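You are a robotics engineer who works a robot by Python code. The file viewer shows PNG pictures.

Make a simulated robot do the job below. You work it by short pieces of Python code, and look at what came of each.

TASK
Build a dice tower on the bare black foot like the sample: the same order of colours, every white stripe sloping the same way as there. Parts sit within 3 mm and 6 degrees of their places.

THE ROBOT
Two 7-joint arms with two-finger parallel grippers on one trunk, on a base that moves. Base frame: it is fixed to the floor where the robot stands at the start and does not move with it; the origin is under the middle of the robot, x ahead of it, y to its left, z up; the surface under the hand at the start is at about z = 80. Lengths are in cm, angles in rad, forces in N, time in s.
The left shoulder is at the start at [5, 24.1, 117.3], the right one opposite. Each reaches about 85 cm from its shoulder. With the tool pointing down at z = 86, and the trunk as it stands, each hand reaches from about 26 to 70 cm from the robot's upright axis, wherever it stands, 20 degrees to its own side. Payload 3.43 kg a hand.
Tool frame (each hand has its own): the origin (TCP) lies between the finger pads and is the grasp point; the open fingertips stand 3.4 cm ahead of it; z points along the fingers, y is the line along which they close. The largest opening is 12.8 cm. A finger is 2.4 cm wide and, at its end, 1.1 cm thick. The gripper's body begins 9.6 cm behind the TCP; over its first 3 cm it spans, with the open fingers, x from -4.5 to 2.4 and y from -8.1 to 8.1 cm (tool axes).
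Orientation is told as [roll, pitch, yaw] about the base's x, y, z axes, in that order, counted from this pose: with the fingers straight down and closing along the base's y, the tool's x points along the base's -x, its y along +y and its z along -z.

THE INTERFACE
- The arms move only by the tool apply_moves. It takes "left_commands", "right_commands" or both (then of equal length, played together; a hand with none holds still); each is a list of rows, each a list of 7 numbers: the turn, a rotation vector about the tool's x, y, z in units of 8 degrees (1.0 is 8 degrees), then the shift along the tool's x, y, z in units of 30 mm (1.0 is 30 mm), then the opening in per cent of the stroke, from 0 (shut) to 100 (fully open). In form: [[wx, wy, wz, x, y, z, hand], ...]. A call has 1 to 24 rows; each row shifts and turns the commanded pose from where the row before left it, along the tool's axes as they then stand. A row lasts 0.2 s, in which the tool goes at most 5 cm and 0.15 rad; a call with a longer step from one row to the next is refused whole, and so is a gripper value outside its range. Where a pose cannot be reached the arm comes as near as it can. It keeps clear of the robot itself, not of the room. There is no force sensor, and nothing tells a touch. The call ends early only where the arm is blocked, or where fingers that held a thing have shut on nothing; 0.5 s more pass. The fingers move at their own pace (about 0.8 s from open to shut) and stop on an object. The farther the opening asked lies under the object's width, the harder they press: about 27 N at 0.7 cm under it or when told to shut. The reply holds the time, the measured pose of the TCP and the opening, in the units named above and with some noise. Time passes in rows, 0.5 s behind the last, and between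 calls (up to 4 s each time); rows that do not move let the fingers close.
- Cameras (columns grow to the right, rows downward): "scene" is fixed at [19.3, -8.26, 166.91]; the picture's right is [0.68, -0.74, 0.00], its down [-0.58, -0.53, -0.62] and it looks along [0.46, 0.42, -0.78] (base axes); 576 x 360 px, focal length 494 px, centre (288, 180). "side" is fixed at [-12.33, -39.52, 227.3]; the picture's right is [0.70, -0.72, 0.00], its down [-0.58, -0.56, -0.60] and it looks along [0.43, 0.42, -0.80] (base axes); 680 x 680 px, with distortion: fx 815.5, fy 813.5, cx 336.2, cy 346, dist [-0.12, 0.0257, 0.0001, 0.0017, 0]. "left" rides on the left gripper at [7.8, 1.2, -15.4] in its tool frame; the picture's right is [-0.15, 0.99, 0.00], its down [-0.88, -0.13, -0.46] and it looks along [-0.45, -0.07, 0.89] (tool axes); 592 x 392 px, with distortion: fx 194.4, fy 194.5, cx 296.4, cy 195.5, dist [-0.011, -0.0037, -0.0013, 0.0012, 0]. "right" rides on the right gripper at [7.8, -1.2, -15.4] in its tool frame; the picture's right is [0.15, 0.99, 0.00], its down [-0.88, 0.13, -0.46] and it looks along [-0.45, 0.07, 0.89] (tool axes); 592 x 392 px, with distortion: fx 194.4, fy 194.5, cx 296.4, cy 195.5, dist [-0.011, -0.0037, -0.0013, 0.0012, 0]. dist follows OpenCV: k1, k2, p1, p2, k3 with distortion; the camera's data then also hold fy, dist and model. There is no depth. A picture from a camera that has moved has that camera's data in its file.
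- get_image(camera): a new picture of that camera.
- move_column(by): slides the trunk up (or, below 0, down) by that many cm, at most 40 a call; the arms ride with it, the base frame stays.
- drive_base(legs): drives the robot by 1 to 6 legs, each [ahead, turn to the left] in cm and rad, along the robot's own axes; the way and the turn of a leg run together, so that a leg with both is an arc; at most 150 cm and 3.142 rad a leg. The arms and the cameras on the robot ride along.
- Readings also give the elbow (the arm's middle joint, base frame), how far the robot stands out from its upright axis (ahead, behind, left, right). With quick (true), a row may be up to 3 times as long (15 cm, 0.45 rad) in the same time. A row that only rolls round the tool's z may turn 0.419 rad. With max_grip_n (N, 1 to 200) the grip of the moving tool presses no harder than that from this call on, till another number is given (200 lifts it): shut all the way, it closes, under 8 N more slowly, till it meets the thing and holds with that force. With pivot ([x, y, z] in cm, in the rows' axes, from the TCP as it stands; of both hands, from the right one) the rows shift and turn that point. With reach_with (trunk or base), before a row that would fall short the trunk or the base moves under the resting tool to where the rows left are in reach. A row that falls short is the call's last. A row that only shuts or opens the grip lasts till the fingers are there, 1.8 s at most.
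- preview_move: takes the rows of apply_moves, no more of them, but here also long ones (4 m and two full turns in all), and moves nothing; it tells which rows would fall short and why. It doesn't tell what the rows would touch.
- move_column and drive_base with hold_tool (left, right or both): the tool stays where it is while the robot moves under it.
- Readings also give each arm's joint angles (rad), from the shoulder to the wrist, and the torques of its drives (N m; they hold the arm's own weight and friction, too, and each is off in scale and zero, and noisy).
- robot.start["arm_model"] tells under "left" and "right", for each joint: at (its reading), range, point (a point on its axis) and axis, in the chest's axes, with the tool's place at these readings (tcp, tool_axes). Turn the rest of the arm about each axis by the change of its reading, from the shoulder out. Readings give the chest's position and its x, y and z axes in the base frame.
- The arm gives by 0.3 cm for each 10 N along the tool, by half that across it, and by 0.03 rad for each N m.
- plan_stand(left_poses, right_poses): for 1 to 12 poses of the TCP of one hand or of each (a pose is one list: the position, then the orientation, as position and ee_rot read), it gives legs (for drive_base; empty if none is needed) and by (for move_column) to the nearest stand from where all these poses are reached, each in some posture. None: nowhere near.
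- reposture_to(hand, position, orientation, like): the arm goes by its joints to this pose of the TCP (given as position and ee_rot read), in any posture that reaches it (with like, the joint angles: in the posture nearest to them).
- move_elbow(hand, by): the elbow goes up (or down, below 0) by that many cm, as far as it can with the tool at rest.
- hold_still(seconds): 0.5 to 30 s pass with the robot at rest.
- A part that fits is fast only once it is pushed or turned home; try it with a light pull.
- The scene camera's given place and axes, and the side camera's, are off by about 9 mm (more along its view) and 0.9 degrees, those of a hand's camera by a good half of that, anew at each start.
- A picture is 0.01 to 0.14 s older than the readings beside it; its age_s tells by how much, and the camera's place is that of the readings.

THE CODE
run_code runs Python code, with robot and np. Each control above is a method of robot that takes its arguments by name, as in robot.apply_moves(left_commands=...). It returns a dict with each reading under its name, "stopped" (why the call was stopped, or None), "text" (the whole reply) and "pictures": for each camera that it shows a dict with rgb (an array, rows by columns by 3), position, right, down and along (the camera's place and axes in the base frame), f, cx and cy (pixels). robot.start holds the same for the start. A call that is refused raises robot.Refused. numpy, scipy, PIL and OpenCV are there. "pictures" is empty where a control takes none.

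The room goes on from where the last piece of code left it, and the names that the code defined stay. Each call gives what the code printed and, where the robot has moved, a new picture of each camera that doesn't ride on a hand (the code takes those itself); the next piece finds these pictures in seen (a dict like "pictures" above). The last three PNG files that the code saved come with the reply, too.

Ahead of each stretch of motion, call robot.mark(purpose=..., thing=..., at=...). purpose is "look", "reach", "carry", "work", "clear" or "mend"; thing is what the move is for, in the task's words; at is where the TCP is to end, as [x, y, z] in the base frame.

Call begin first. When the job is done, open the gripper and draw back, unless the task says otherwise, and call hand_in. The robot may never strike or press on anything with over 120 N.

Request:
begin()

```text
The code runs in /workdir/runs/start0.
time: 0.0
left_position: [41.32, 47.74, 113.29]
left_ee_rot: [0.001, 0.0, -0.001]
left_gripper_width: 12.78
left_joint angles: [-0.274, 2.15, 0.358, 1.485, 2.122, -1.646, 0.12]
left_joint torques: [7.38, 8.94, 5.55, -1.88, 0.05, -0.08, 0.07]
left_elbow: [11.5, 50.12, 133.66]
right_position: [30.39, 2.36, 114.77]
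right_ee_rot: [0.0, 0.0, -0.001]
right_gripper_width: 12.8
right_joint angles: [1.916, 0.113, -1.211, 1.744, -1.145, 1.878, -1.381]
right_joint torques: [11.05, 1.81, 5.97, -1.61, 0.02, 0.07, 0.04]
right_elbow: [33.78, -25.7, 128.22]
trunk travel left (down, up): [-34.4, 5.7]
robot x, y, heading: [0.43, 0.29, -0.002]
stands out: [45.9, 28.0, 56.3, 31.6]
chest position: [-0.03, -0.0, 117.25]
chest axes: [[1.0, 0.0, 0.0], [0.0, 1.0, 0.0], [0.0, 0.0, 1.0]]
at 0 s; pictures: scene, side
```

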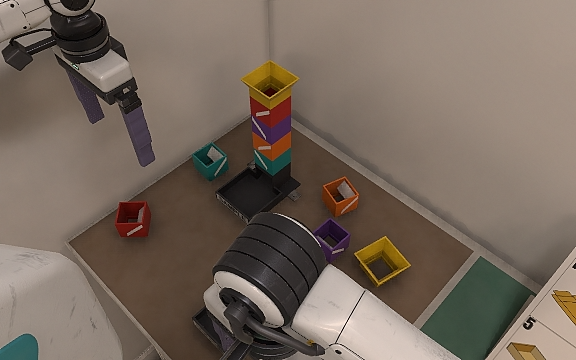

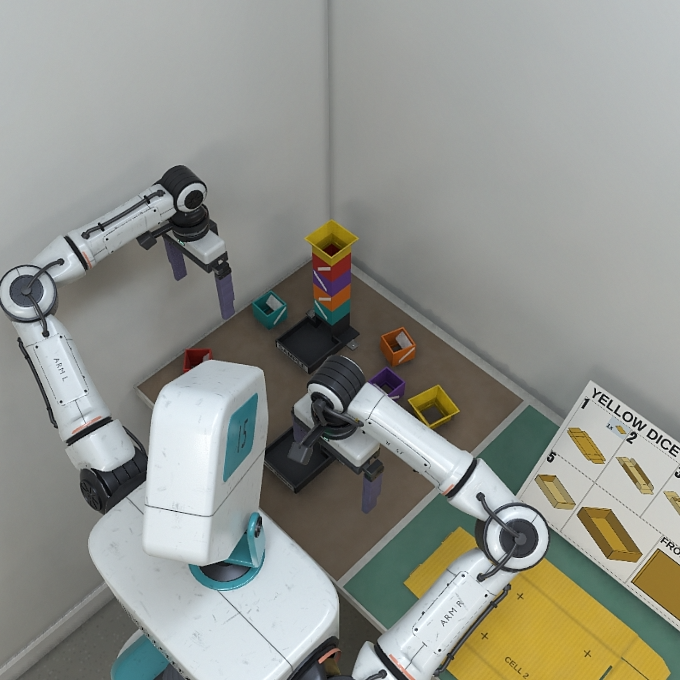

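```python
from PIL import Image
import cv2, json
print(robot.start.keys())
print(robot.start['arm_model'])
P={}
for c in ['scene','side','left','right']:
    r=robot.get_image(camera=c)
    p=r['pictures'][c]; P[c]=p
    print(c,{k:v for k,v in p.items() if k!='rgb'})
def save(p,name,box=None,s=1):
    im=Image.fromarray(p['rgb'] if isinstance(p,dict) else p)
    if box: im=im.crop(box)
    im=im.resize((int(im.width*s),int(im.height*s)),Image.BICUBIC)
    im.save(name)
save(P['scene'],'a.png',(100,40,440,360),3.5)
save(P['left'],'b.png',None,2)
save(P['right'],'c.png',None,2)
```

```text
dict_keys(['stopped', 'text', 'time', 'left_position', 'left_ee_rot', 'left_gripper_width', 'left_joint angles', 'left_joint torques', 'left_elbow', 'right_position', 'right_ee_rot', 'right_gripper_width', 'right_joint angles', 'right_joint torques', 'right_elbow', 'trunk travel left (down, up)', 'robot x, y, heading', 'stands out', 'chest position', 'chest axes', 'pictures', 'arm_model'])
{'left': {'at': [-0.27349, 2.15059, 0.35867, 1.4851, 2.12302, -1.6455, 0.12078], 'range': [[-1.15192, 2.96706], [-0.40143, 2.56563], [-2.56563, 2.56563], [0.03491, 2.51327], [-2.86234, 2.86234], [-2.00713, 2.00713], [-3.00197, 3.00197]], 'point': [[5.0, 17.68, 0.0], [5.0, 24.12, 0.0], [6.38, 31.89, 4.91], [11.55, 49.66, 16.41], [21.18, 50.21, 18.18], [41.38, 47.76, 19.7], [41.38, 47.76, 14.2]], 'axis': [[0.0, -1.0, 0.0], [0.9628, 0.0, -0.2701], [-0.148, -0.8365, -0.5275], [0.1264, 0.5131, -0.849], [-0.9899, 0.1201, -0.0748], [-0.1204, -0.9927, 0.0001], [-0.0001, 0.0001, 1.0]], 'slides': [False, False, False, False, False, False, False], 'tcp': [41.38, 47.76, -3.9], 'tool_axes': [[-1.0, 0.0, -0.0001], [0.0, 1.0, -0.0001], [0.0001, -0.0001, -1.0]]}, 'right': {'at': [1.91585, 0.11327, -1.21178, 1.74376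, -1.14424, 1.8785, -1.3809], 'range': [[-1.15192, 2.96706], [-0.40143, 2.56563], [-2.56563, 2.56563], [0.03491, 2.51327], [-2.86234, 2.86234], [-2.00713, 2.00713], [-3.00197, 3.00197]], 'point': [[5.0, -17.67, 0.0], [5.0, -24.11, 0.0], [13.7, -25.17, 3.13], [33.95, -25.76, 11.15], [34.06, -16.68, 14.85], [30.38, 2.41, 21.03], [30.38, 2.42, 15.53]], 'axis': [[0.0, -1.0, 0.0], [0.3382, 0.0, -0.9411], [0.935, -0.113, 0.3361], [-0.354, -0.3491, 0.8676], [-0.18, 0.9358, 0.3031], [-0.982, -0.1889, 0.0001], [-0.0002, 0.0002, -1.0]], 'slides': [False, False, False, False, False, False, False], 'tcp': [30.38, 2.42, -2.57], 'tool_axes': [[-1.0, -0.0001, 0.0002], [-0.0001, 1.0, 0.0002], [-0.0002, 0.0002, -1.0]]}}
scene {'position': array([ 19.3 ,  -8.26, 166.91]), 'right': array([ 0.6765, -0.7365,  0.    ]), 'down': array([-0.5751, -0.5283, -0.6246]), 'along': array([ 0.46  ,  0.4225, -0.781 ]), 'f': 494.5, 'cx': 288.0, 'cy': 180.0, 'age_s': 0.071}
side {'position': array([-12.33, -39.52, 227.3 ]), 'right': array([ 0.6966, -0.7175,  0.    ]), 'down': array([-0.5756, -0.5588, -0.5969]), 'along': array([ 0.4283,  0.4158, -0.8023]), 'f': 815.5, 'cx': 336.2, 'cy': 346.0, 'fy': 813.5, 'dist': array([-1.20e-01,  2.57e-02,  1.00e-04,  1.70e-03,  0.00e+00]), 'model': 'radial', 'age_s': 0.1}
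left {'position': array([ 33.5 ,  48.79, 128.7 ]), 'right': array([0.1463, 0.9892, 0.0014]), 'down': array([ 0.88  , -0.1308,  0.4567]), 'along': array([ 0.452 , -0.0656, -0.8897]), 'f': 194.4, 'cx': 296.4, 'cy': 195.5, 'fy': 194.5, 'dist': array([-0.011 , -0.0037, -0.0013,  0.0012,  0.    ]), 'model': 'radial', 'age_s': 0.088}
right {'position': array([ 22.65,   1.36, 130.28]), 'right': array([-1.455e-01,  9.894e-01,  4.000e-04]), 'down': array([0.8805, 0.1292, 0.4562]), 'along': array([ 0.4513,  0.0667, -0.8899]), 'f': 194.4, 'cx': 296.4, 'cy': 195.5, 'fy': 194.5, 'dist': array([-0.011 , -0.0037, -0.0013,  0.0012,  0.    ]), 'model': 'radial', 'age_s': 0.098}
at 0 s; pictures: a.png, b.png, c.png
```

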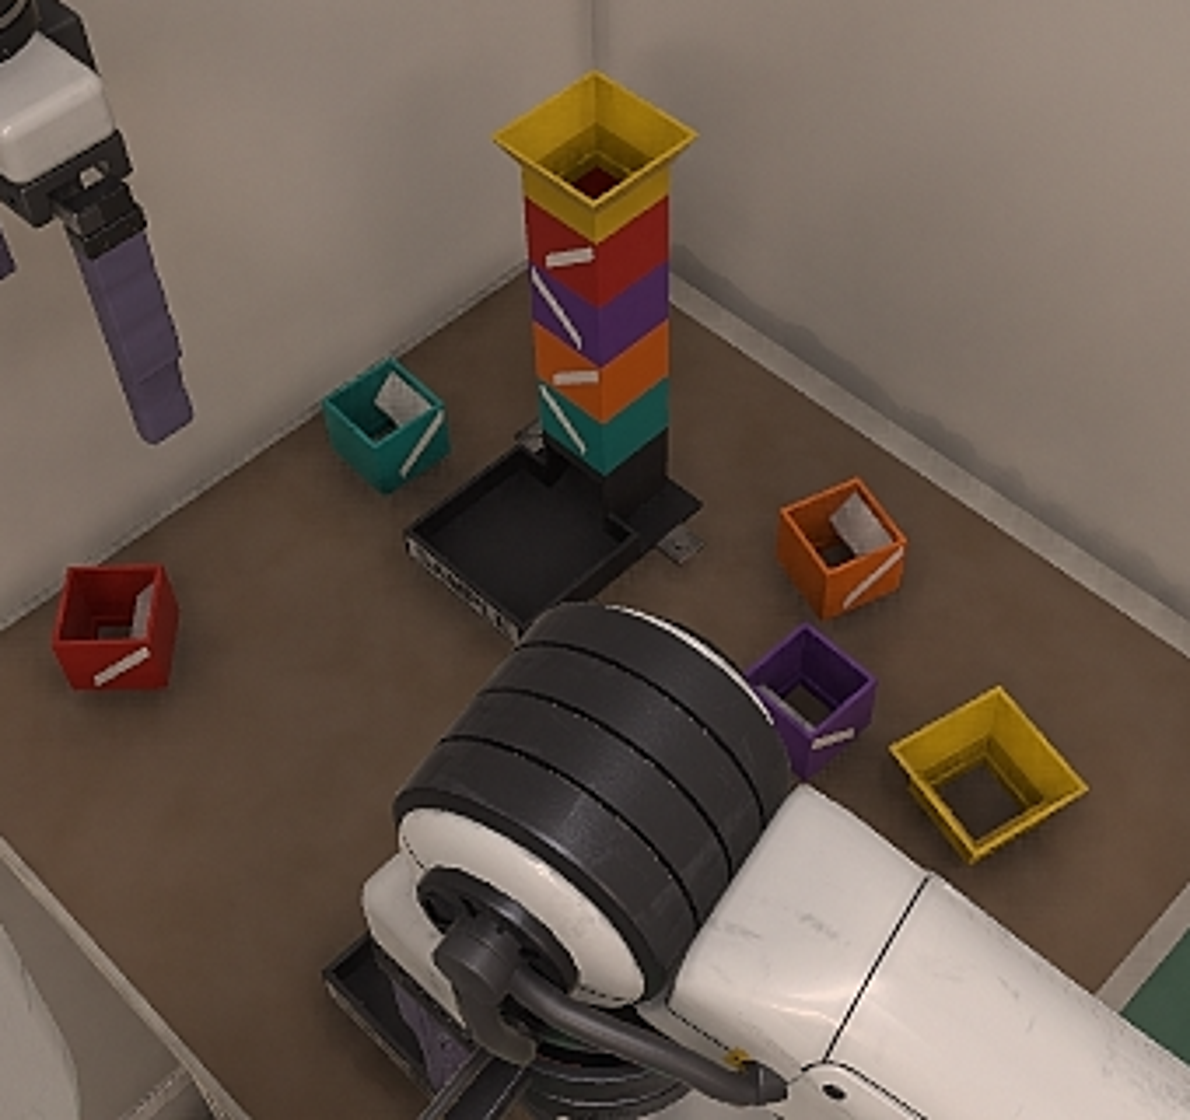

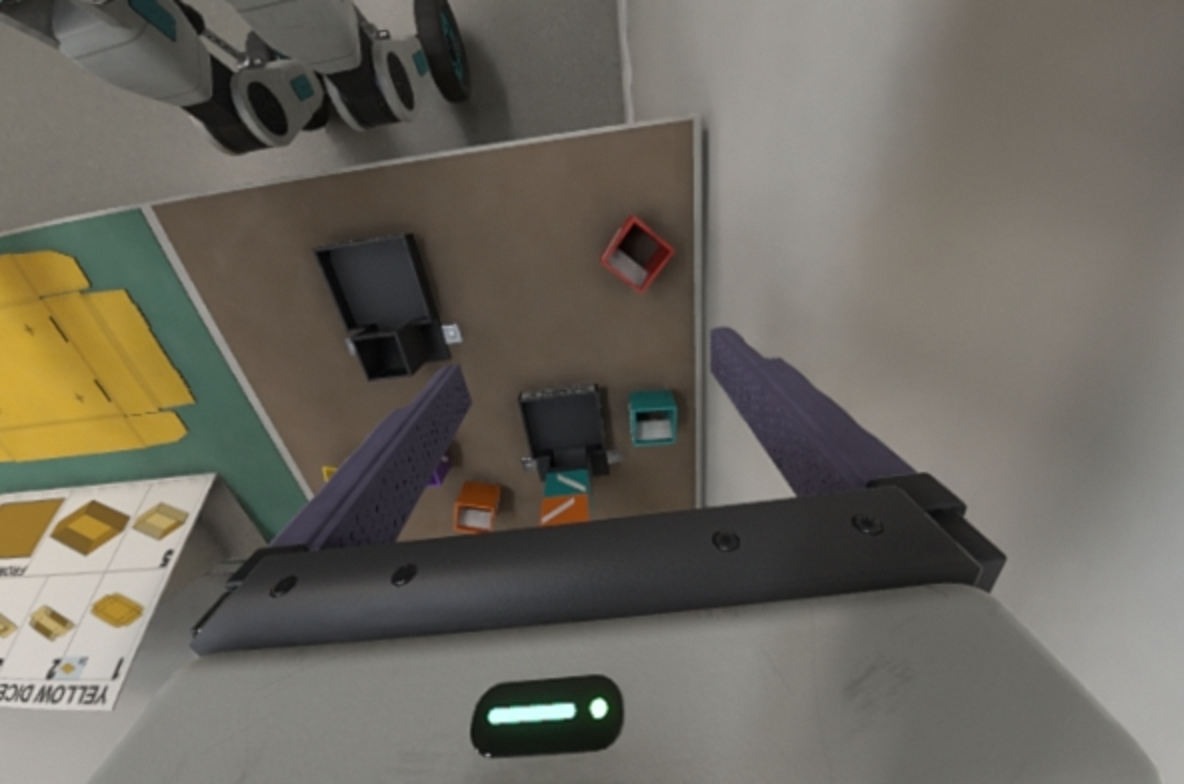

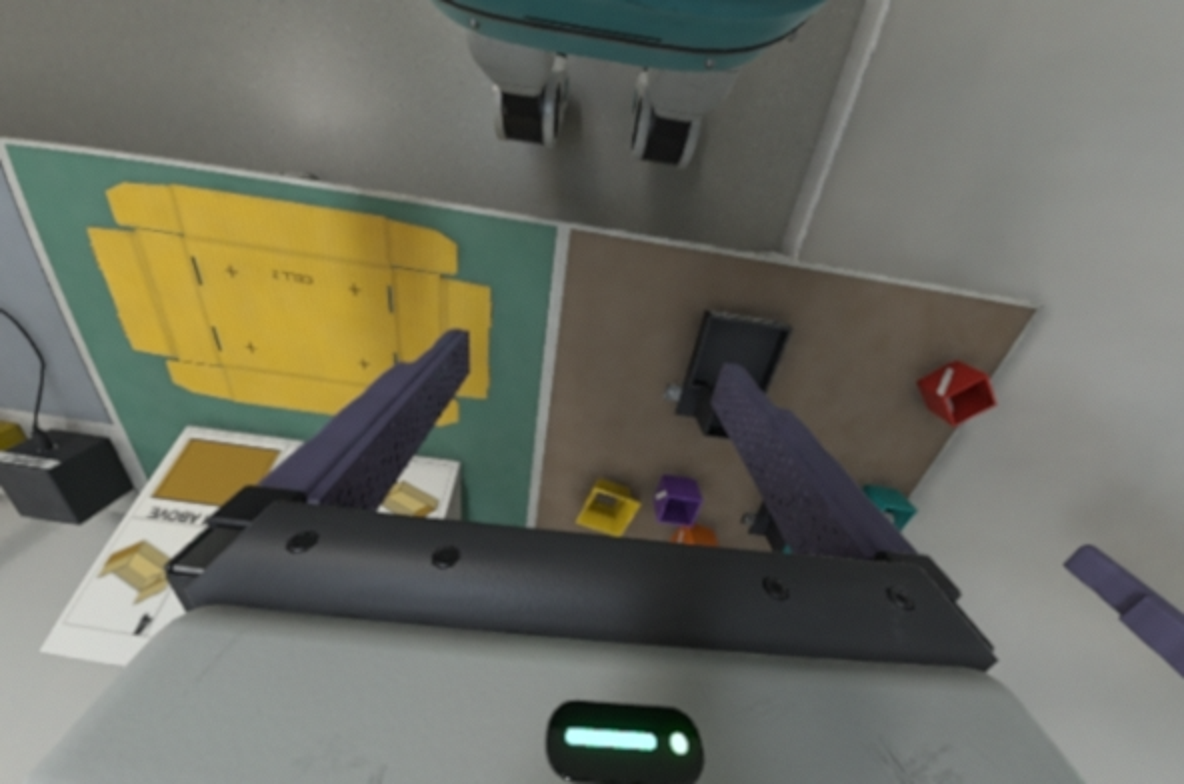

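```python
def grab(c,n=6):
    ps=[robot.get_image(camera=c)['pictures'][c] for i in range(n)]
    p=dict(ps[-1]); p['rgb']=np.mean([q['rgb'].astype(float) for q in ps],0).round().astype(np.uint8)
    for k in ['position','right','down','along']:
        p[k]=np.mean([q[k] for q in ps],0)
    return p
for c in P: P[c]=grab(c,6)
P0=dict(P)
save(P['side'],'a.png',(230,200,490,440),5)
save(P['left'],'b.png',(140,95,360,275),6)
save(P['right'],'c.png',(270,140,510,290),5)
print(robot.get_image(camera='left')['text'])
```

```text
taken
at 0 s; pictures: a.png, b.png, c.png
```

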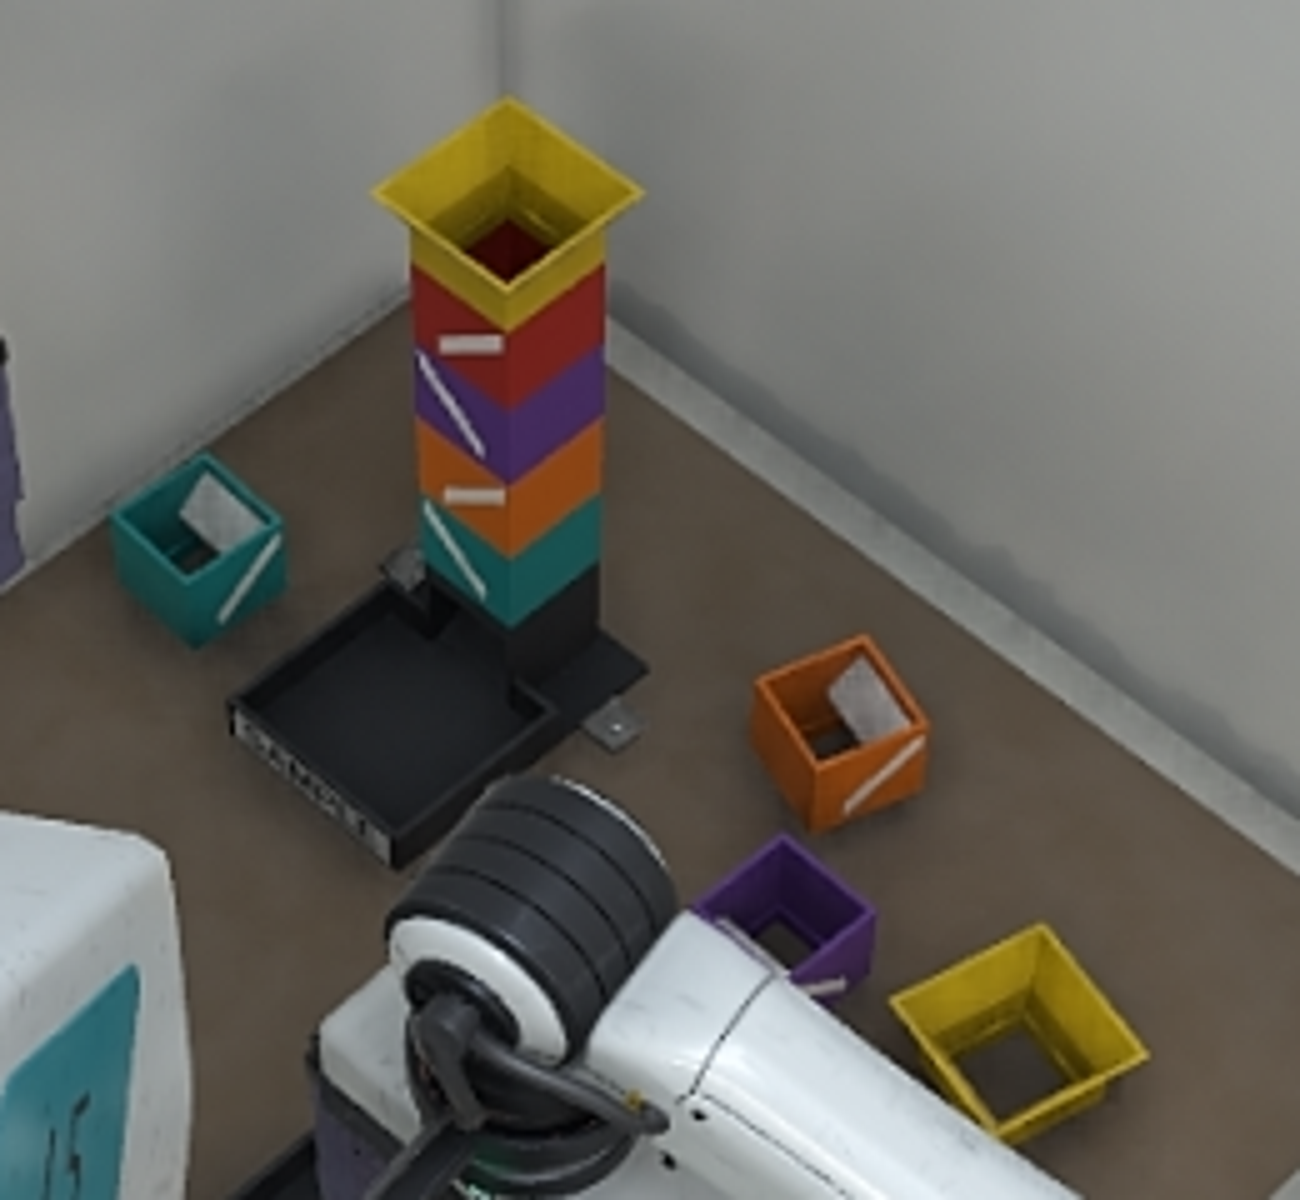

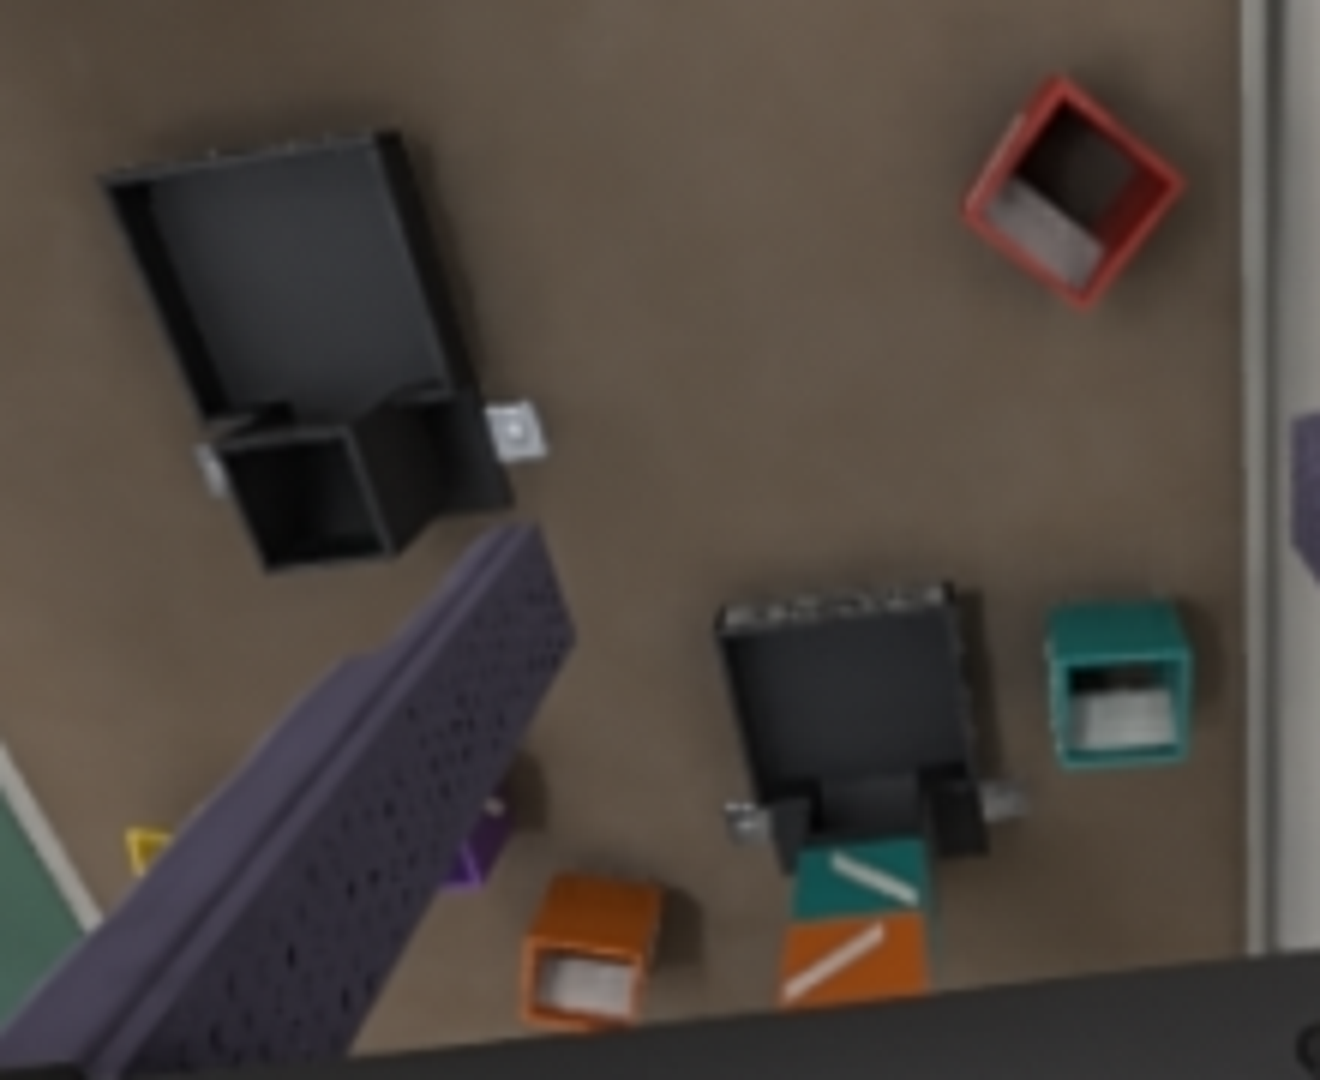

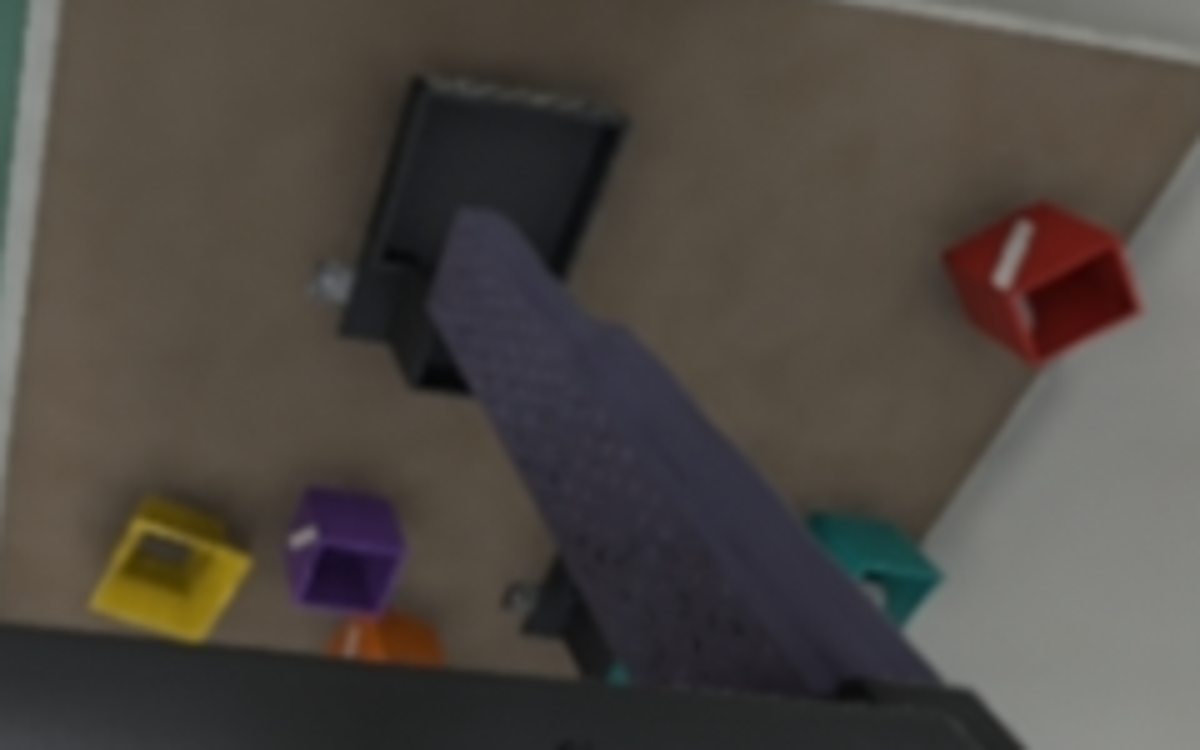

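```python
from scipy.spatial.transform import Rotation as Rot
from scipy.optimize import least_squares
def camR(p):
    R=np.array([p['right'],p['down'],p['along']],float)
    u,s,vt=np.linalg.svd(R); return u@vt
def KD(p):
    K=np.array([[p['f'],0,p['cx']],[0,p.get('fy',p['f']),p['cy']],[0,0,1.]])
    return K,np.array(p.get('dist',np.zeros(5)),float)
def proj(p,X):
    X=np.atleast_2d(np.array(X,float)); Y=(X-p['position'])@camR(p).T
    K,D=KD(p); x=Y[:,0]/Y[:,2]; y=Y[:,1]/Y[:,2]; r2=x*x+y*y
    k=1+D[0]*r2+D[1]*r2*r2+D[4]*r2**3
    xd=x*k+2*D[2]*x*y+D[3]*(r2+2*x*x); yd=y*k+D[2]*(r2+2*y*y)+2*D[3]*x*y
    return np.c_[K[0,0]*xd+K[0,2],K[1,1]*yd+K[1,2]]
def ray(p,uv):
    K,D=KD(p); n=cv2.undistortPoints(np.array(uv,float).reshape(-1,1,2),K,D).reshape(-1,2)
    d=np.c_[n,np.ones(len(n))]@camR(p); return d/np.linalg.norm(d,axis=1,keepdims=True)
def onz(p,uv,z):
    d=ray(p,uv); return p['position']+d*((z-p['position'][2])/d[:,2])[:,None]
def tri(obs):
    A=np.zeros((3,3));b=np.zeros(3)
    for p,uv in obs:
        d=ray(p,uv)[0]; M=np.eye(3)-np.outer(d,d); A+=M; b+=M@p['position']
    X=np.linalg.solve(A,b); return X,[np.round(proj(p,X)[0]-uv,1) for p,uv in obs]
np.set_printoptions(precision=2,suppress=True,linewidth=160)
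sc=lambda u,v:(P['scene'],np.array([100+u/3.5-.5,40+v/3.5-.5]))
sd=lambda u,v:(P['side'],np.array([230+u/5-.5,200+v/5-.5]))
lf=lambda u,v:(P['left'],np.array([140+u/6-.5,95+v/6-.5]))
rt=lambda u,v:(P['right'],np.array([270+u/5-.5,140+v/5-.5]))
C={'teal1':[sc(325,402),sd(111,514),lf(1192,648)],'teal2':[sc(391,358),sd(205,453),lf(1185,764)],'teal3':[sc(445,405),sd(284,520),lf(1060,770)],'teal4':[sc(378,452),sd(190,583),lf(1055,655)],
'red1':[sc(67,566),lf(1186,183),rt(1140,312)],'red2':[sc(165,565),lf(1085,311),rt(1035,367)],'red3':[sc(153,645),lf(961,212),rt(1015,291)],'red4':[sc(53,645),lf(1060,73),rt(1120,238)],
'or1':[sc(779,510),sd(754,682),lf(648,945)],'or2':[sc(858,478),sd(863,634),lf(638,1027)],'or3':[sc(907,541),sd(929,720),lf(522,1020)],'or4':[sc(827,575),sd(817,769),lf(528,938)],
'y1':[sc(889,748),sd(890,1000),rt(252,559)],'y2':[sc(998,686),sd(1043,923),rt(203,642)],'y3':[sc(1088,790),sd(1150,1055),rt(89,607)],'y4':[sc(975,862),rt(135,522)],
'p2':[sc(807,624),sd(784,835),rt(383,615)],'p3':[sc(875,682),sd(877,912),rt(294,607)],
'trayS1':[sc(404,535),sd(229,700),lf(952,583)],'trayS2':[sc(515,632),sd(392,838),lf(718,630)],'screw':[sc(680,547),sd(617,727),lf(745,822),rt(517,600)],
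'foot1':[lf(100,177),rt(417,77)],'foot2':[lf(385,130),rt(630,120)],'footc':[lf(266,572),rt(412,388)],
'tab':[sd(-470,930),(P['left'],np.array([350,57.5])),(P['right'],np.array([519,152]))]}
for k,o in C.items(): print(k,*tri(o))
for k,o in {'top1':[sc(494,137),sd(372,193)],'top2':[sc(595,70),sd(508,96)],'top3':[sc(698,134),sd(646,192)],'top4':[sc(596,205),sd(508,292)],'yr':[sc(597,243),sd(508,333)],'rp':[sc(599,307),sd(510,411)],'po':[sc(601,366),sd(511,485)],'ot':[sc(602,422),sd(511,559)],'tb':[sc(604,475),sd(512,629)]}.items(): print(k,*tri(o))
```

```text
teal1 [58.29 55.64 86.37] [array([ 0.8, -1.3]), array([-0.4,  0.6]), array([-0.2, -0.6])]
teal2 [63.34 54.87 87.09] [array([ 1.2, -1.8]), array([-0.7,  0.3]), array([-0.5, -1.3])]
teal3 [63.1  49.56 86.89] [array([ 1.5, -1.8]), array([-1. ,  0.6]), array([-0.4, -1. ])]
teal4 [57.77 49.99 86.59] [array([ 1. , -1.5]), array([-0.9,  1.1]), array([-0.1, -0.3])]
red1 [39.5  56.37 86.87] [array([ 0. , -0.1]), array([ 0.3, -2.6]), array([-1.3,  1.6])]
red2 [43.34 52.51 86.91] [array([-0.7, -0.8]), array([-0.1, -2.2]), array([-1.6,  1.3])]
red3 [39.34 48.6  87.01] [array([-1.7, -0.7]), array([-0.2, -2.2]), array([-2.5,  1.7])]
red4 [35.64 52.42 87.03] [array([-0.7, -0.1]), array([ 0. , -1.8]), array([-1.5,  1.3])]
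or1 [71.17 28.96 86.18] [array([ 2.9, -0.7]), array([-2.6,  0.5]), array([ 0.1, -0.2])]
or2 [76.28 27.11 86.31] [array([ 2.7, -1.4]), array([-2.4,  1.1]), array([ 0.1, -0.2])]
or3 [74.35 21.81 86.81] [array([ 3.6, -1.9]), array([-3. ,  1.1]), array([ 0.1, -0.6])]
or4 [69.27 23.68 86.68] [array([ 3.5, -1.4]), array([-2.8,  0.4]), array([-0. , -0.7])]
y1 [63.75 14.64 84.58] [array([ 3.6, -1.2]), array([-3.4, -0.2]), array([-0.4, -0.7])]
y2 [71.32 12.76 84.34] [array([ 3.5, -1.8]), array([-3.8, -0.5]), array([-0.9, -1.2])]
y3 [69.27  5.2  84.36] [array([ 4.5, -1.8]), array([-3.6, -0.1]), array([-0.2, -1.1])]
y4 [58.72  6.73 88.55] [array([0.1, 0.1]), array([0.1, 0. ])]
p2 [66.34 23.06 85.6 ] [array([ 1.9, -1.6]), array([-3.6, -0.2]), array([-1.6, -0.5])]
p3 [65.71 17.36 86.24] [array([ 3.6, -1.6]), array([-3.9, -0.1]), array([-0.8, -0.8])]
trayS1 [55.83 46.03 83.34] [array([ 1.1, -0.6]), array([-2. ,  1.5]), array([0.1, 1.1])]
trayS2 [55.66 35.62 83.79] [array([ 3.2, -1.5]), array([-2.2, -0.1]), array([-0.4, -1.3])]
screw [67.66 33.85 81.81] [array([ 2.1, -1.4]), array([-2.9,  0.2]), array([-0.1, -0.6]), array([-0.9,  0.1])]
foot1 [33.92 17.03 82.93] [array([-0.3, -2.1]), array([-0.7,  1.7])]
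foot2 [34.21 28.24 83.11] [array([-0.1, -1. ]), array([-0.4,  0.8])]
footc [48.77 19.87 87.58] [array([ 0. , -1.1]), array([-0.3,  0.9])]
tab [27.57 60.72 80.55] [array([-1.3, -0.1]), array([-0.1, -3.5]), array([-2.9,  2.7])]
top1 [ 67.11  47.29 106.47] [array([ 1.6, -0.5]), array([-1.5,  0.5])]
top2 [ 75.88  48.17 105.35] [array([ 1.9, -0.2]), array([-1.8,  0.1])]
top3 [ 76.88  41.13 103.96] [array([2.3, 0.3]), array([-2.1, -0.3])]
top4 [ 67.49  39.97 105.77] [array([ 2.2, -0.3]), array([-2. ,  0.2])]
yr [ 68.35  40.86 101.93] [array([ 2.2, -0.3]), array([-2. ,  0.2])]
rp [68.06 40.55 97.48] [array([ 2.3, -0.4]), array([-2.2,  0.3])]
po [67.67 40.15 93.25] [array([ 2.3, -0.5]), array([-2.2,  0.4])]
ot [65.5  38.04 91.85] [array([ 2.3, -0.7]), array([-2.2,  0.6])]
tb [61.52 34.04 94.07] [array([ 2.3, -1.2]), array([-2.1,  1. ])]
at 0 s; pictures: none, as the robot has not moved
```

```python
def crop(p,box,s,g=1.0):
    a=p['rgb'] if isinstance(p,dict) else p
    a=(255*(a/255.)**g).astype(np.uint8)
    im=Image.fromarray(a).crop(box); return im.resize((int(im.width*s),int(im.height*s)),Image.BICUBIC)
def sheet(ims,name,cols=3):
    w=max(i.width for i in ims);h=max(i.height for i in ims)
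    S=Image.new('RGB',(w*cols,h*((len(ims)+cols-1)//cols)))
    for k,i in enumerate(ims): S.paste(i,(k%cols*w,k//cols*h))
    S.save(name)
bx=lambda u,v,r:(u-r,v-r,u+r,v+r)
sheet([crop(P['scene'],bx(u,v,32),8,.6) for u,v in [(210,161),(133,219),(340,196),(333,240),(382,261),(270,88)]],'a.png')
sheet([crop(P['side'],bx(u,v,32),8,.6) for u,v in [(270,310),(198,358),(398,346),(388,385),(433,406),(332,246)]],'b.png')
sheet([crop(P['side'],(120,150,260,330),5,.7),crop(P['side'],(255,345,395,525),5,.6)],'c.png',2)
```

```text
at 0 s; pictures: a.png, b.png, c.png
```

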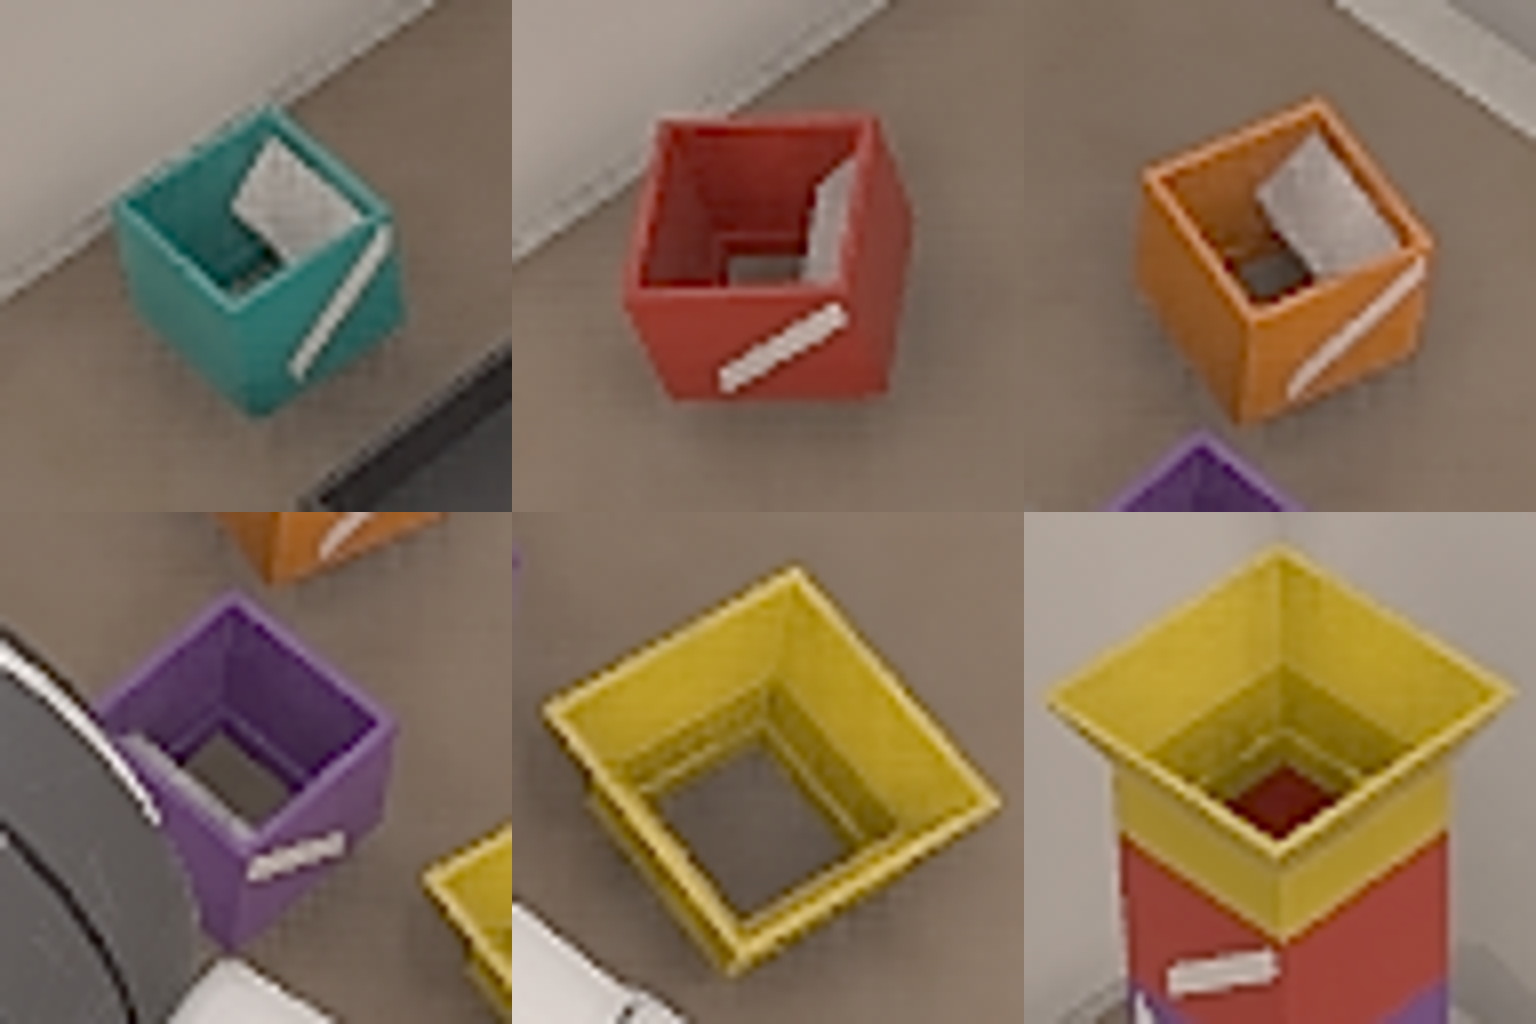

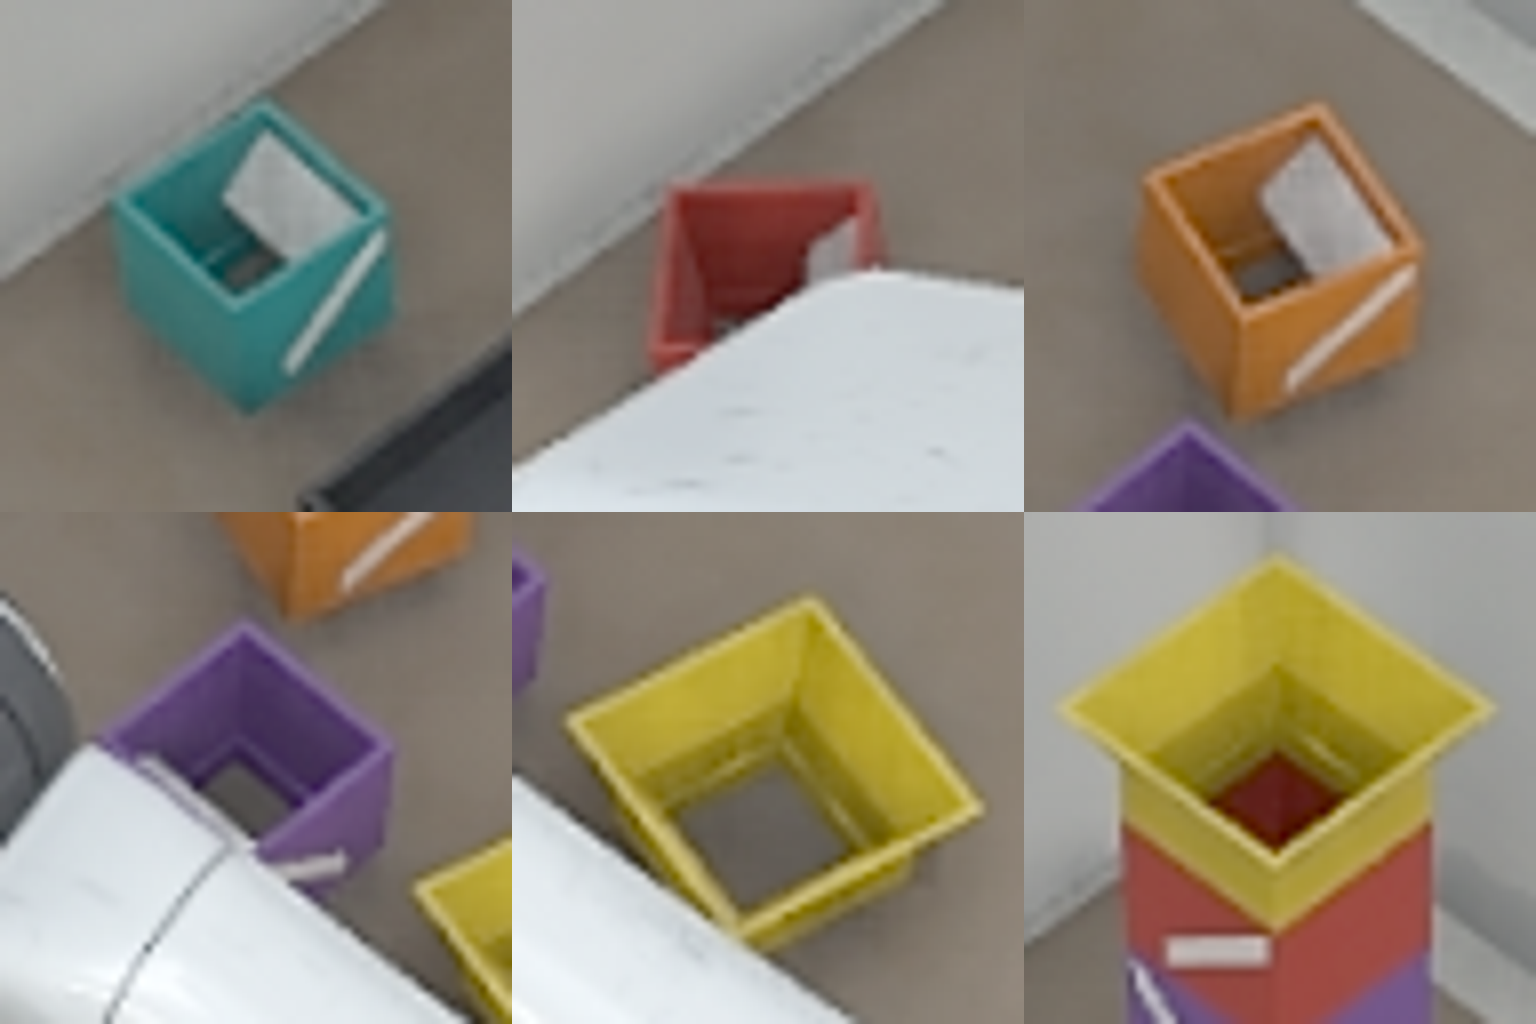

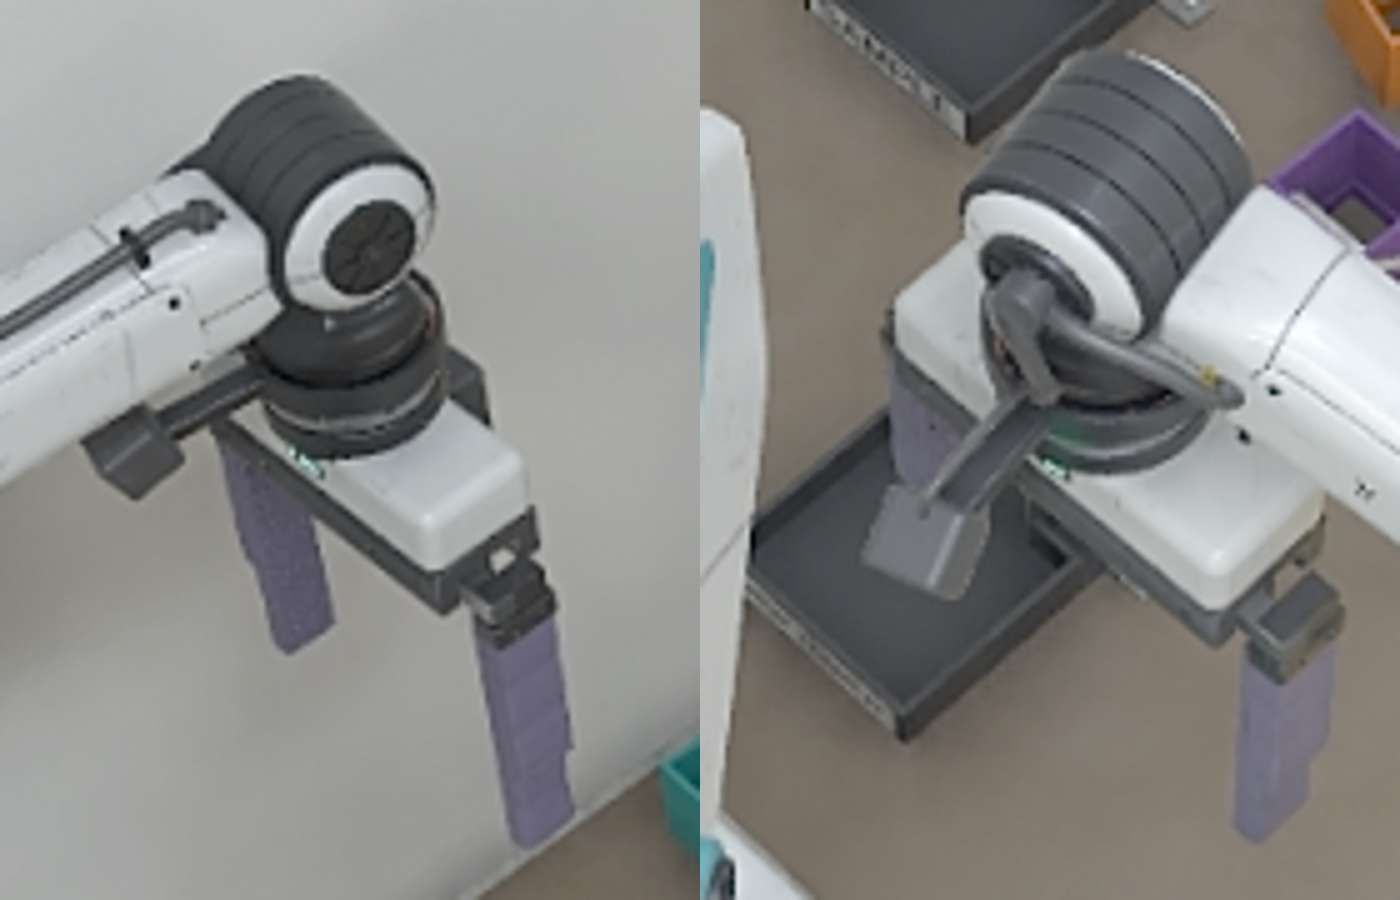

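```python
r=robot.get_image(camera='left'); print({k:v for k,v in r.items() if k!='pictures'})
np.set_printoptions(precision=4,suppress=True,linewidth=160)
for i in range(3):
    q=robot.get_image(camera='left')['pictures']['left']; print(q['position'],q['along'],q['right'])
np.set_printoptions(precision=2,suppress=True,linewidth=160)
R0=np.diag([-1.,1,-1])
def Rtool(rpy): return Rot.from_euler('xyz',rpy).as_matrix()@R0
def Rz(a): return Rot.from_euler('z',a).as_matrix()
D2R=np.pi/180
par={};pri={}
def addp(k,v,s): par[k]=float(v); pri[k]=(float(v),float(s))
for c in ['scene','side','left','right']:
    s=1 if c in('scene','side') else .55
    for i in range(3): addp(f'{c}_t{i}',0,.55*s*(1.5 if i==2 else 1)); addp(f'{c}_r{i}',0,.55*s)
for k,v,s in [('zt',80,.5),('W',5.6,.5),('H',5,.5),('sp',.9,.2),('hf',7,1),('Wy',7.6,1),('Hy',4.5,1),('Hc',2,1),('L',12,2),('T',5.5,1),('ht',2,1),('wall',.3,.1)]: addp(k,v,s)
for n,(x,y,a) in {'teal':(61,52.5,-5),'red':(39.5,52.5,-46),'orange':(73,25.5,-20),'purple':(63,20,-7),'yellow':(65,10,-15),'samp':(68,41,0),'foot':(46,22.5,0)}.items():
    addp(n+'_x',x,5);addp(n+'_y',y,5);addp(n+'_a',a,20)
V={}
def addview(name,c,p):
    p=dict(p);p['cam']=c;p['R']=camR(p);V[name]=p
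for c in P0: addview(c+'0',c,P0[c])
def cam(name,q=None):
    q=q or par; p=V[name]; c=p['cam']; R=p['R']
    t=np.array([q[f'{c}_t{i}'] for i in range(3)]); w=np.array([q[f'{c}_r{i}'] for i in range(3)])*D2R
    if name+'_t0' in q:
        t=t+np.array([q[f'{name}_t{i}'] for i in range(3)]); w=w+np.array([q[f'{name}_r{i}'] for i in range(3)])*D2R
    R2=Rot.from_rotvec(w).as_matrix().T@R
    o=dict(p);o['position']=p['position']+t@R;o['right'],o['down'],o['along']=R2
    return o
def loc(q,n,v):
    a=q[n+'_a']*D2R;c,s=np.cos(a),np.sin(a)
    return np.array([q[n+'_x']+c*v[0]-s*v[1],q[n+'_y']+s*v[0]+c*v[1],q['zt']+v[2]])
def pt(q,key):
    n,kind,sx,sy=key; w=q['W']/2
    if kind=='top': return loc(q,n,(sx*w,sy*w,q['sp']+q['H']))
    if kind=='bot': return loc(q,n,(sx*w,sy*w,q['sp']))
    if kind=='ytop': return loc(q,n,(sx*q['Wy']/2,sy*q['Wy']/2,q['Hy']+(q['sp'] if n=='yellow' else q['hf']+4*q['H'])))
    if kind=='tray': return loc(q,n,(-q['L'],sy*q['T'],q['ht']))
    if kind=='free': return np.array([q[n+'_x'],q[n+'_y'],q[n+'_z']])
    if kind=='fix': return np.array(n)
    return loc(q,n,(sx*w,sy*w,q['hf']+kind*q['H']))
OB=[]
def ob(view,key,uv,s=.5): OB.append((view,key,np.array(uv,float),s))
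cs=[(210,161),(133,219),(340,196),(333,240),(382,261),(270,88)];cd=[(270,310),(198,358),(398,346),(388,385),(433,406),(332,246)]
def sh(cl,u,v,r=32,s=8,cols=3):
    n=2*r*s;k=int(v//n)*cols+int(u//n); return (cl[k][0]-r+(u%n)/s-.5,cl[k][1]-r+(v%n)/s-.5)
for key,a,b in [(('teal','top',-1,1),(110,205),(110,203)),(('teal','top',1,1),(268,101),(262,97)),(('teal','top',1,-1),(393,213),(391,206)),(('teal','top',-1,-1),(235,320),(238,314)),(('teal','bot',-1,-1),(259,423),(250,417)),(('teal','bot',1,-1),(408,318),(397,310)),
(('red','top',-1,1),(660,117),(667,184)),(('red','top',1,1),(877,114),(874,180)),(('red','top',1,-1),(856,295),None),(('red','top',-1,-1),(623,298),None),(('red','bot',-1,-1),(671,402),None),(('red','bot',1,-1),(889,397),None),(('red','bot',1,1),(914,218),None),
(('orange','top',-1,1),(1141,173),(1143,176)),(('orange','top',1,1),(1321,95),(1323,100)),(('orange','top',1,-1),(1436,243),(1425,244)),(('orange','top',-1,-1),(1251,324),(1240,322)),(('orange','bot',-1,-1),(1240,428),(1234,424)),(('orange','bot',1,-1),(1417,347),(1413,348)),
(('purple','top',1,1),(234,589),(244,617)),(('purple','top',1,-1),(398,724),(394,744)),(('purple','bot',-1,-1),(232,956),None),
(('yellow','ytop',-1,1),(540,711),(564,720)),(('yellow','ytop',1,1),(797,563),(814,593)),(('yellow','ytop',1,-1),(1004,803),(986,809)),(('yellow','ytop',-1,-1),(734,970),None),
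(('samp','ytop',-1,1),(1043,698),(1056,709)),(('samp','ytop',1,1),(1279,542),(1276,552)),(('samp','ytop',1,-1),(1519,690),(1498,707)),(('samp','ytop',-1,-1),(1278,861),(1276,870)),(('samp',4,-1,-1),(1282,944),(1277,932)),(('samp',4,-1,1),(1120,831),(1122,822)),(('samp',4,1,-1),(1448,827),(1432,820))]:
    if a: ob('scene0',key,sh(cs,*a))
    if b: ob('side0',key,sh(cd,*b))
for k,a,b in [(3,(599,307),(510,411)),(2,(601,366),(511,485)),(1,(602,422),(511,559)),(0,(604,475),(512,629))]:
    ob('scene0',('samp',k,-1,-1),sc(*a)[1]);ob('side0',('samp',k,-1,-1),sd(*b)[1])
ob('scene0',('samp','tray',0,1),sc(404,535)[1]);ob('side0',('samp','tray',0,1),sd(229,700)[1]);ob('side0',('samp','tray',0,-1),sd(392,838)[1])
ob('scene0',('foot','tray',0,1),sc(321,972)[1]);ob('side0',('foot','tray',0,-1),(255+198/5-.5,345+714/5-.5))
for key,a in [(('teal','top',-1,1),(1192,648)),(('teal','top',1,1),(1185,764)),(('teal','top',1,-1),(1060,770)),(('teal','top',-1,-1),(1055,655)),(('teal','bot',-1,-1),(1052,605)),(('teal','bot',-1,1),(1174,600)),
(('red','top',-1,1),(1186,183)),(('red','top',1,1),(1085,311)),(('red','top',1,-1),(961,212)),(('red','top',-1,-1),(1060,73)),
(('orange','top',-1,1),(648,945)),(('orange','top',1,-1),(522,1020)),(('orange','top',-1,-1),(528,938)),
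(('samp','tray',0,1),(952,583)),(('foot','tray',0,-1),(100,177)),(('foot','tray',0,1),(382,130)),(('foot',0,1,-1),(266,572)),(('foot',0,1,1),(398,553)),(('foot',0,-1,1),(350,425)),(('foot',0,-1,-1),(213,445)),(('samp',0,-1,1),(922,838)),(('samp',0,-1,-1),(802,850)),(('samp',1,-1,1),(923,910)),(('samp',1,-1,-1),(789,923))]: ob('left0',key,lf(*a)[1])
for key,a in [(('red','top',-1,1),(1140,312)),(('red','top',1,1),(1035,367)),(('red','top',-1,-1),(1120,238)),(('red','bot',-1,-1),(1042,200)),(('red','bot',1,-1),(943,255)),(('yellow','ytop',-1,1),(252,559)),(('yellow','ytop',1,1),(203,642)),(('yellow','ytop',1,-1),(89,607)),(('purple','top',1,1),(383,615)),(('purple','top',1,-1),(294,607)),(('purple','top',-1,1),(405,545)),(('foot','tray',0,-1),(417,77)),(('foot','tray',0,1),(630,120)),(('foot',0,1,-1),(412,388))]: ob('right0',key,rt(*a)[1],.7)
ED=[]
def resid(q,det=False):
    out=[];cs_={v:cam(v,q) for v in V}
    for v in V:
        o=[x for x in OB if x[0]==v]
        if o:
            e=(proj(cs_[v],[pt(q,x[1]) for x in o])-np.array([x[2] for x in o]))
            if det:
                print(v,'pts rms',np.sqrt((e**2).mean()).round(2),[(x[1],d.round(1)) for x,d in zip(o,e) if np.abs(d).max()>1.0])
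            out.append((e/np.array([x[3] for x in o])[:,None]).ravel())
    return np.concatenate(out)
def solve(keys=None,show=True):
    keys=keys or list(par)
    def f(x):
        q=dict(par);q.update(zip(keys,x))
        return np.r_[resid(q),[(q[k]-pri[k][0])/pri[k][1] for k in keys]]
    s=least_squares(f,[par[k] for k in keys],loss='soft_l1',f_scale=2,max_nfev=30)
    par.update(zip(keys,map(float,s.x))); sd_=np.sqrt(np.diag(np.linalg.inv(s.jac.T@s.jac)))
    if show:
        print('; '.join(f'{k} {par[k]:.2f}±{e:.2f}' for k,e in zip(keys,sd_) if not (k[:-3] in V))); resid(par,True)
solve()
```

```text
{'stopped': None, 'text': 'taken', 'taken': ''}
[ 33.5   48.79 128.7 ] [ 0.452  -0.0656 -0.8897] [0.1463 0.9892 0.0014]
[ 33.5   48.79 128.7 ] [ 0.452  -0.0656 -0.8897] [0.1463 0.9892 0.0014]
[ 33.5   48.79 128.7 ] [ 0.452  -0.0656 -0.8897] [0.1463 0.9892 0.0014]
scene_t0 0.89±0.35; scene_r0 0.10±0.20; scene_t1 0.05±0.35; scene_r1 -0.10±0.18; scene_t2 -1.74±0.40; scene_r2 -0.35±0.17; side_t0 -0.17±0.42; side_r0 0.01±0.16; side_t1 0.25±0.44; side_r1 -0.03±0.15; side_t2 0.83±0.73; side_r2 0.13±0.18; left_t0 0.25±0.29; left_r0 0.20±0.23; left_t1 -0.17±0.26; left_r1 -0.00±0.22; left_t2 -0.07±0.30; left_r2 -0.18±0.20; right_t0 -0.06±0.26; right_r0 0.06±0.23; right_t1 0.05±0.25; right_r1 -0.47±0.25; right_t2 0.18±0.31; right_r2 0.20±0.20; zt 80.29±0.38; W 5.56±0.04; H 4.73±0.04; sp 0.94±0.19; hf 6.59±0.21; Wy 7.79±0.06; Hy 4.00±0.07; Hc 2.00±1.00; L 12.40±0.10; T 5.37±0.06; ht 2.48±0.23; wall 0.30±0.10; teal_x 60.94±0.36; teal_y 52.98±0.34; teal_a -3.50±0.54; red_x 39.71±0.30; red_y 52.78±0.32; red_a -44.79±0.50; orange_x 73.23±0.39; orange_y 25.33±0.30; orange_a -18.98±0.55; purple_x 63.37±0.35; purple_y 19.89±0.28; purple_a -2.57±0.79; yellow_x 66.04±0.36; yellow_y 9.28±0.29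; yellow_a -15.62±0.50; samp_x 68.56±0.37; samp_y 40.74±0.31; samp_a -0.80±0.36; foot_x 46.45±0.29; foot_y 22.37±0.27; foot_a -1.06±0.40
scene0 pts rms 0.34 [(('red', 'top', 1, -1), array([-1.1, -0.3])), (('yellow', 'ytop', -1, -1), array([ 0.9, -1.1]))]
side0 pts rms 0.27 []
left0 pts rms 0.61 [(('orange', 'top', -1, 1), array([-0.8,  1.2])), (('samp', 'tray', 0, 1), array([0.3, 2.7]))]
right0 pts rms 0.62 [(('foot', 'tray', 0, -1), array([1.9, 1.3]))]
at 0 s; pictures: none, as the robot has not moved
```

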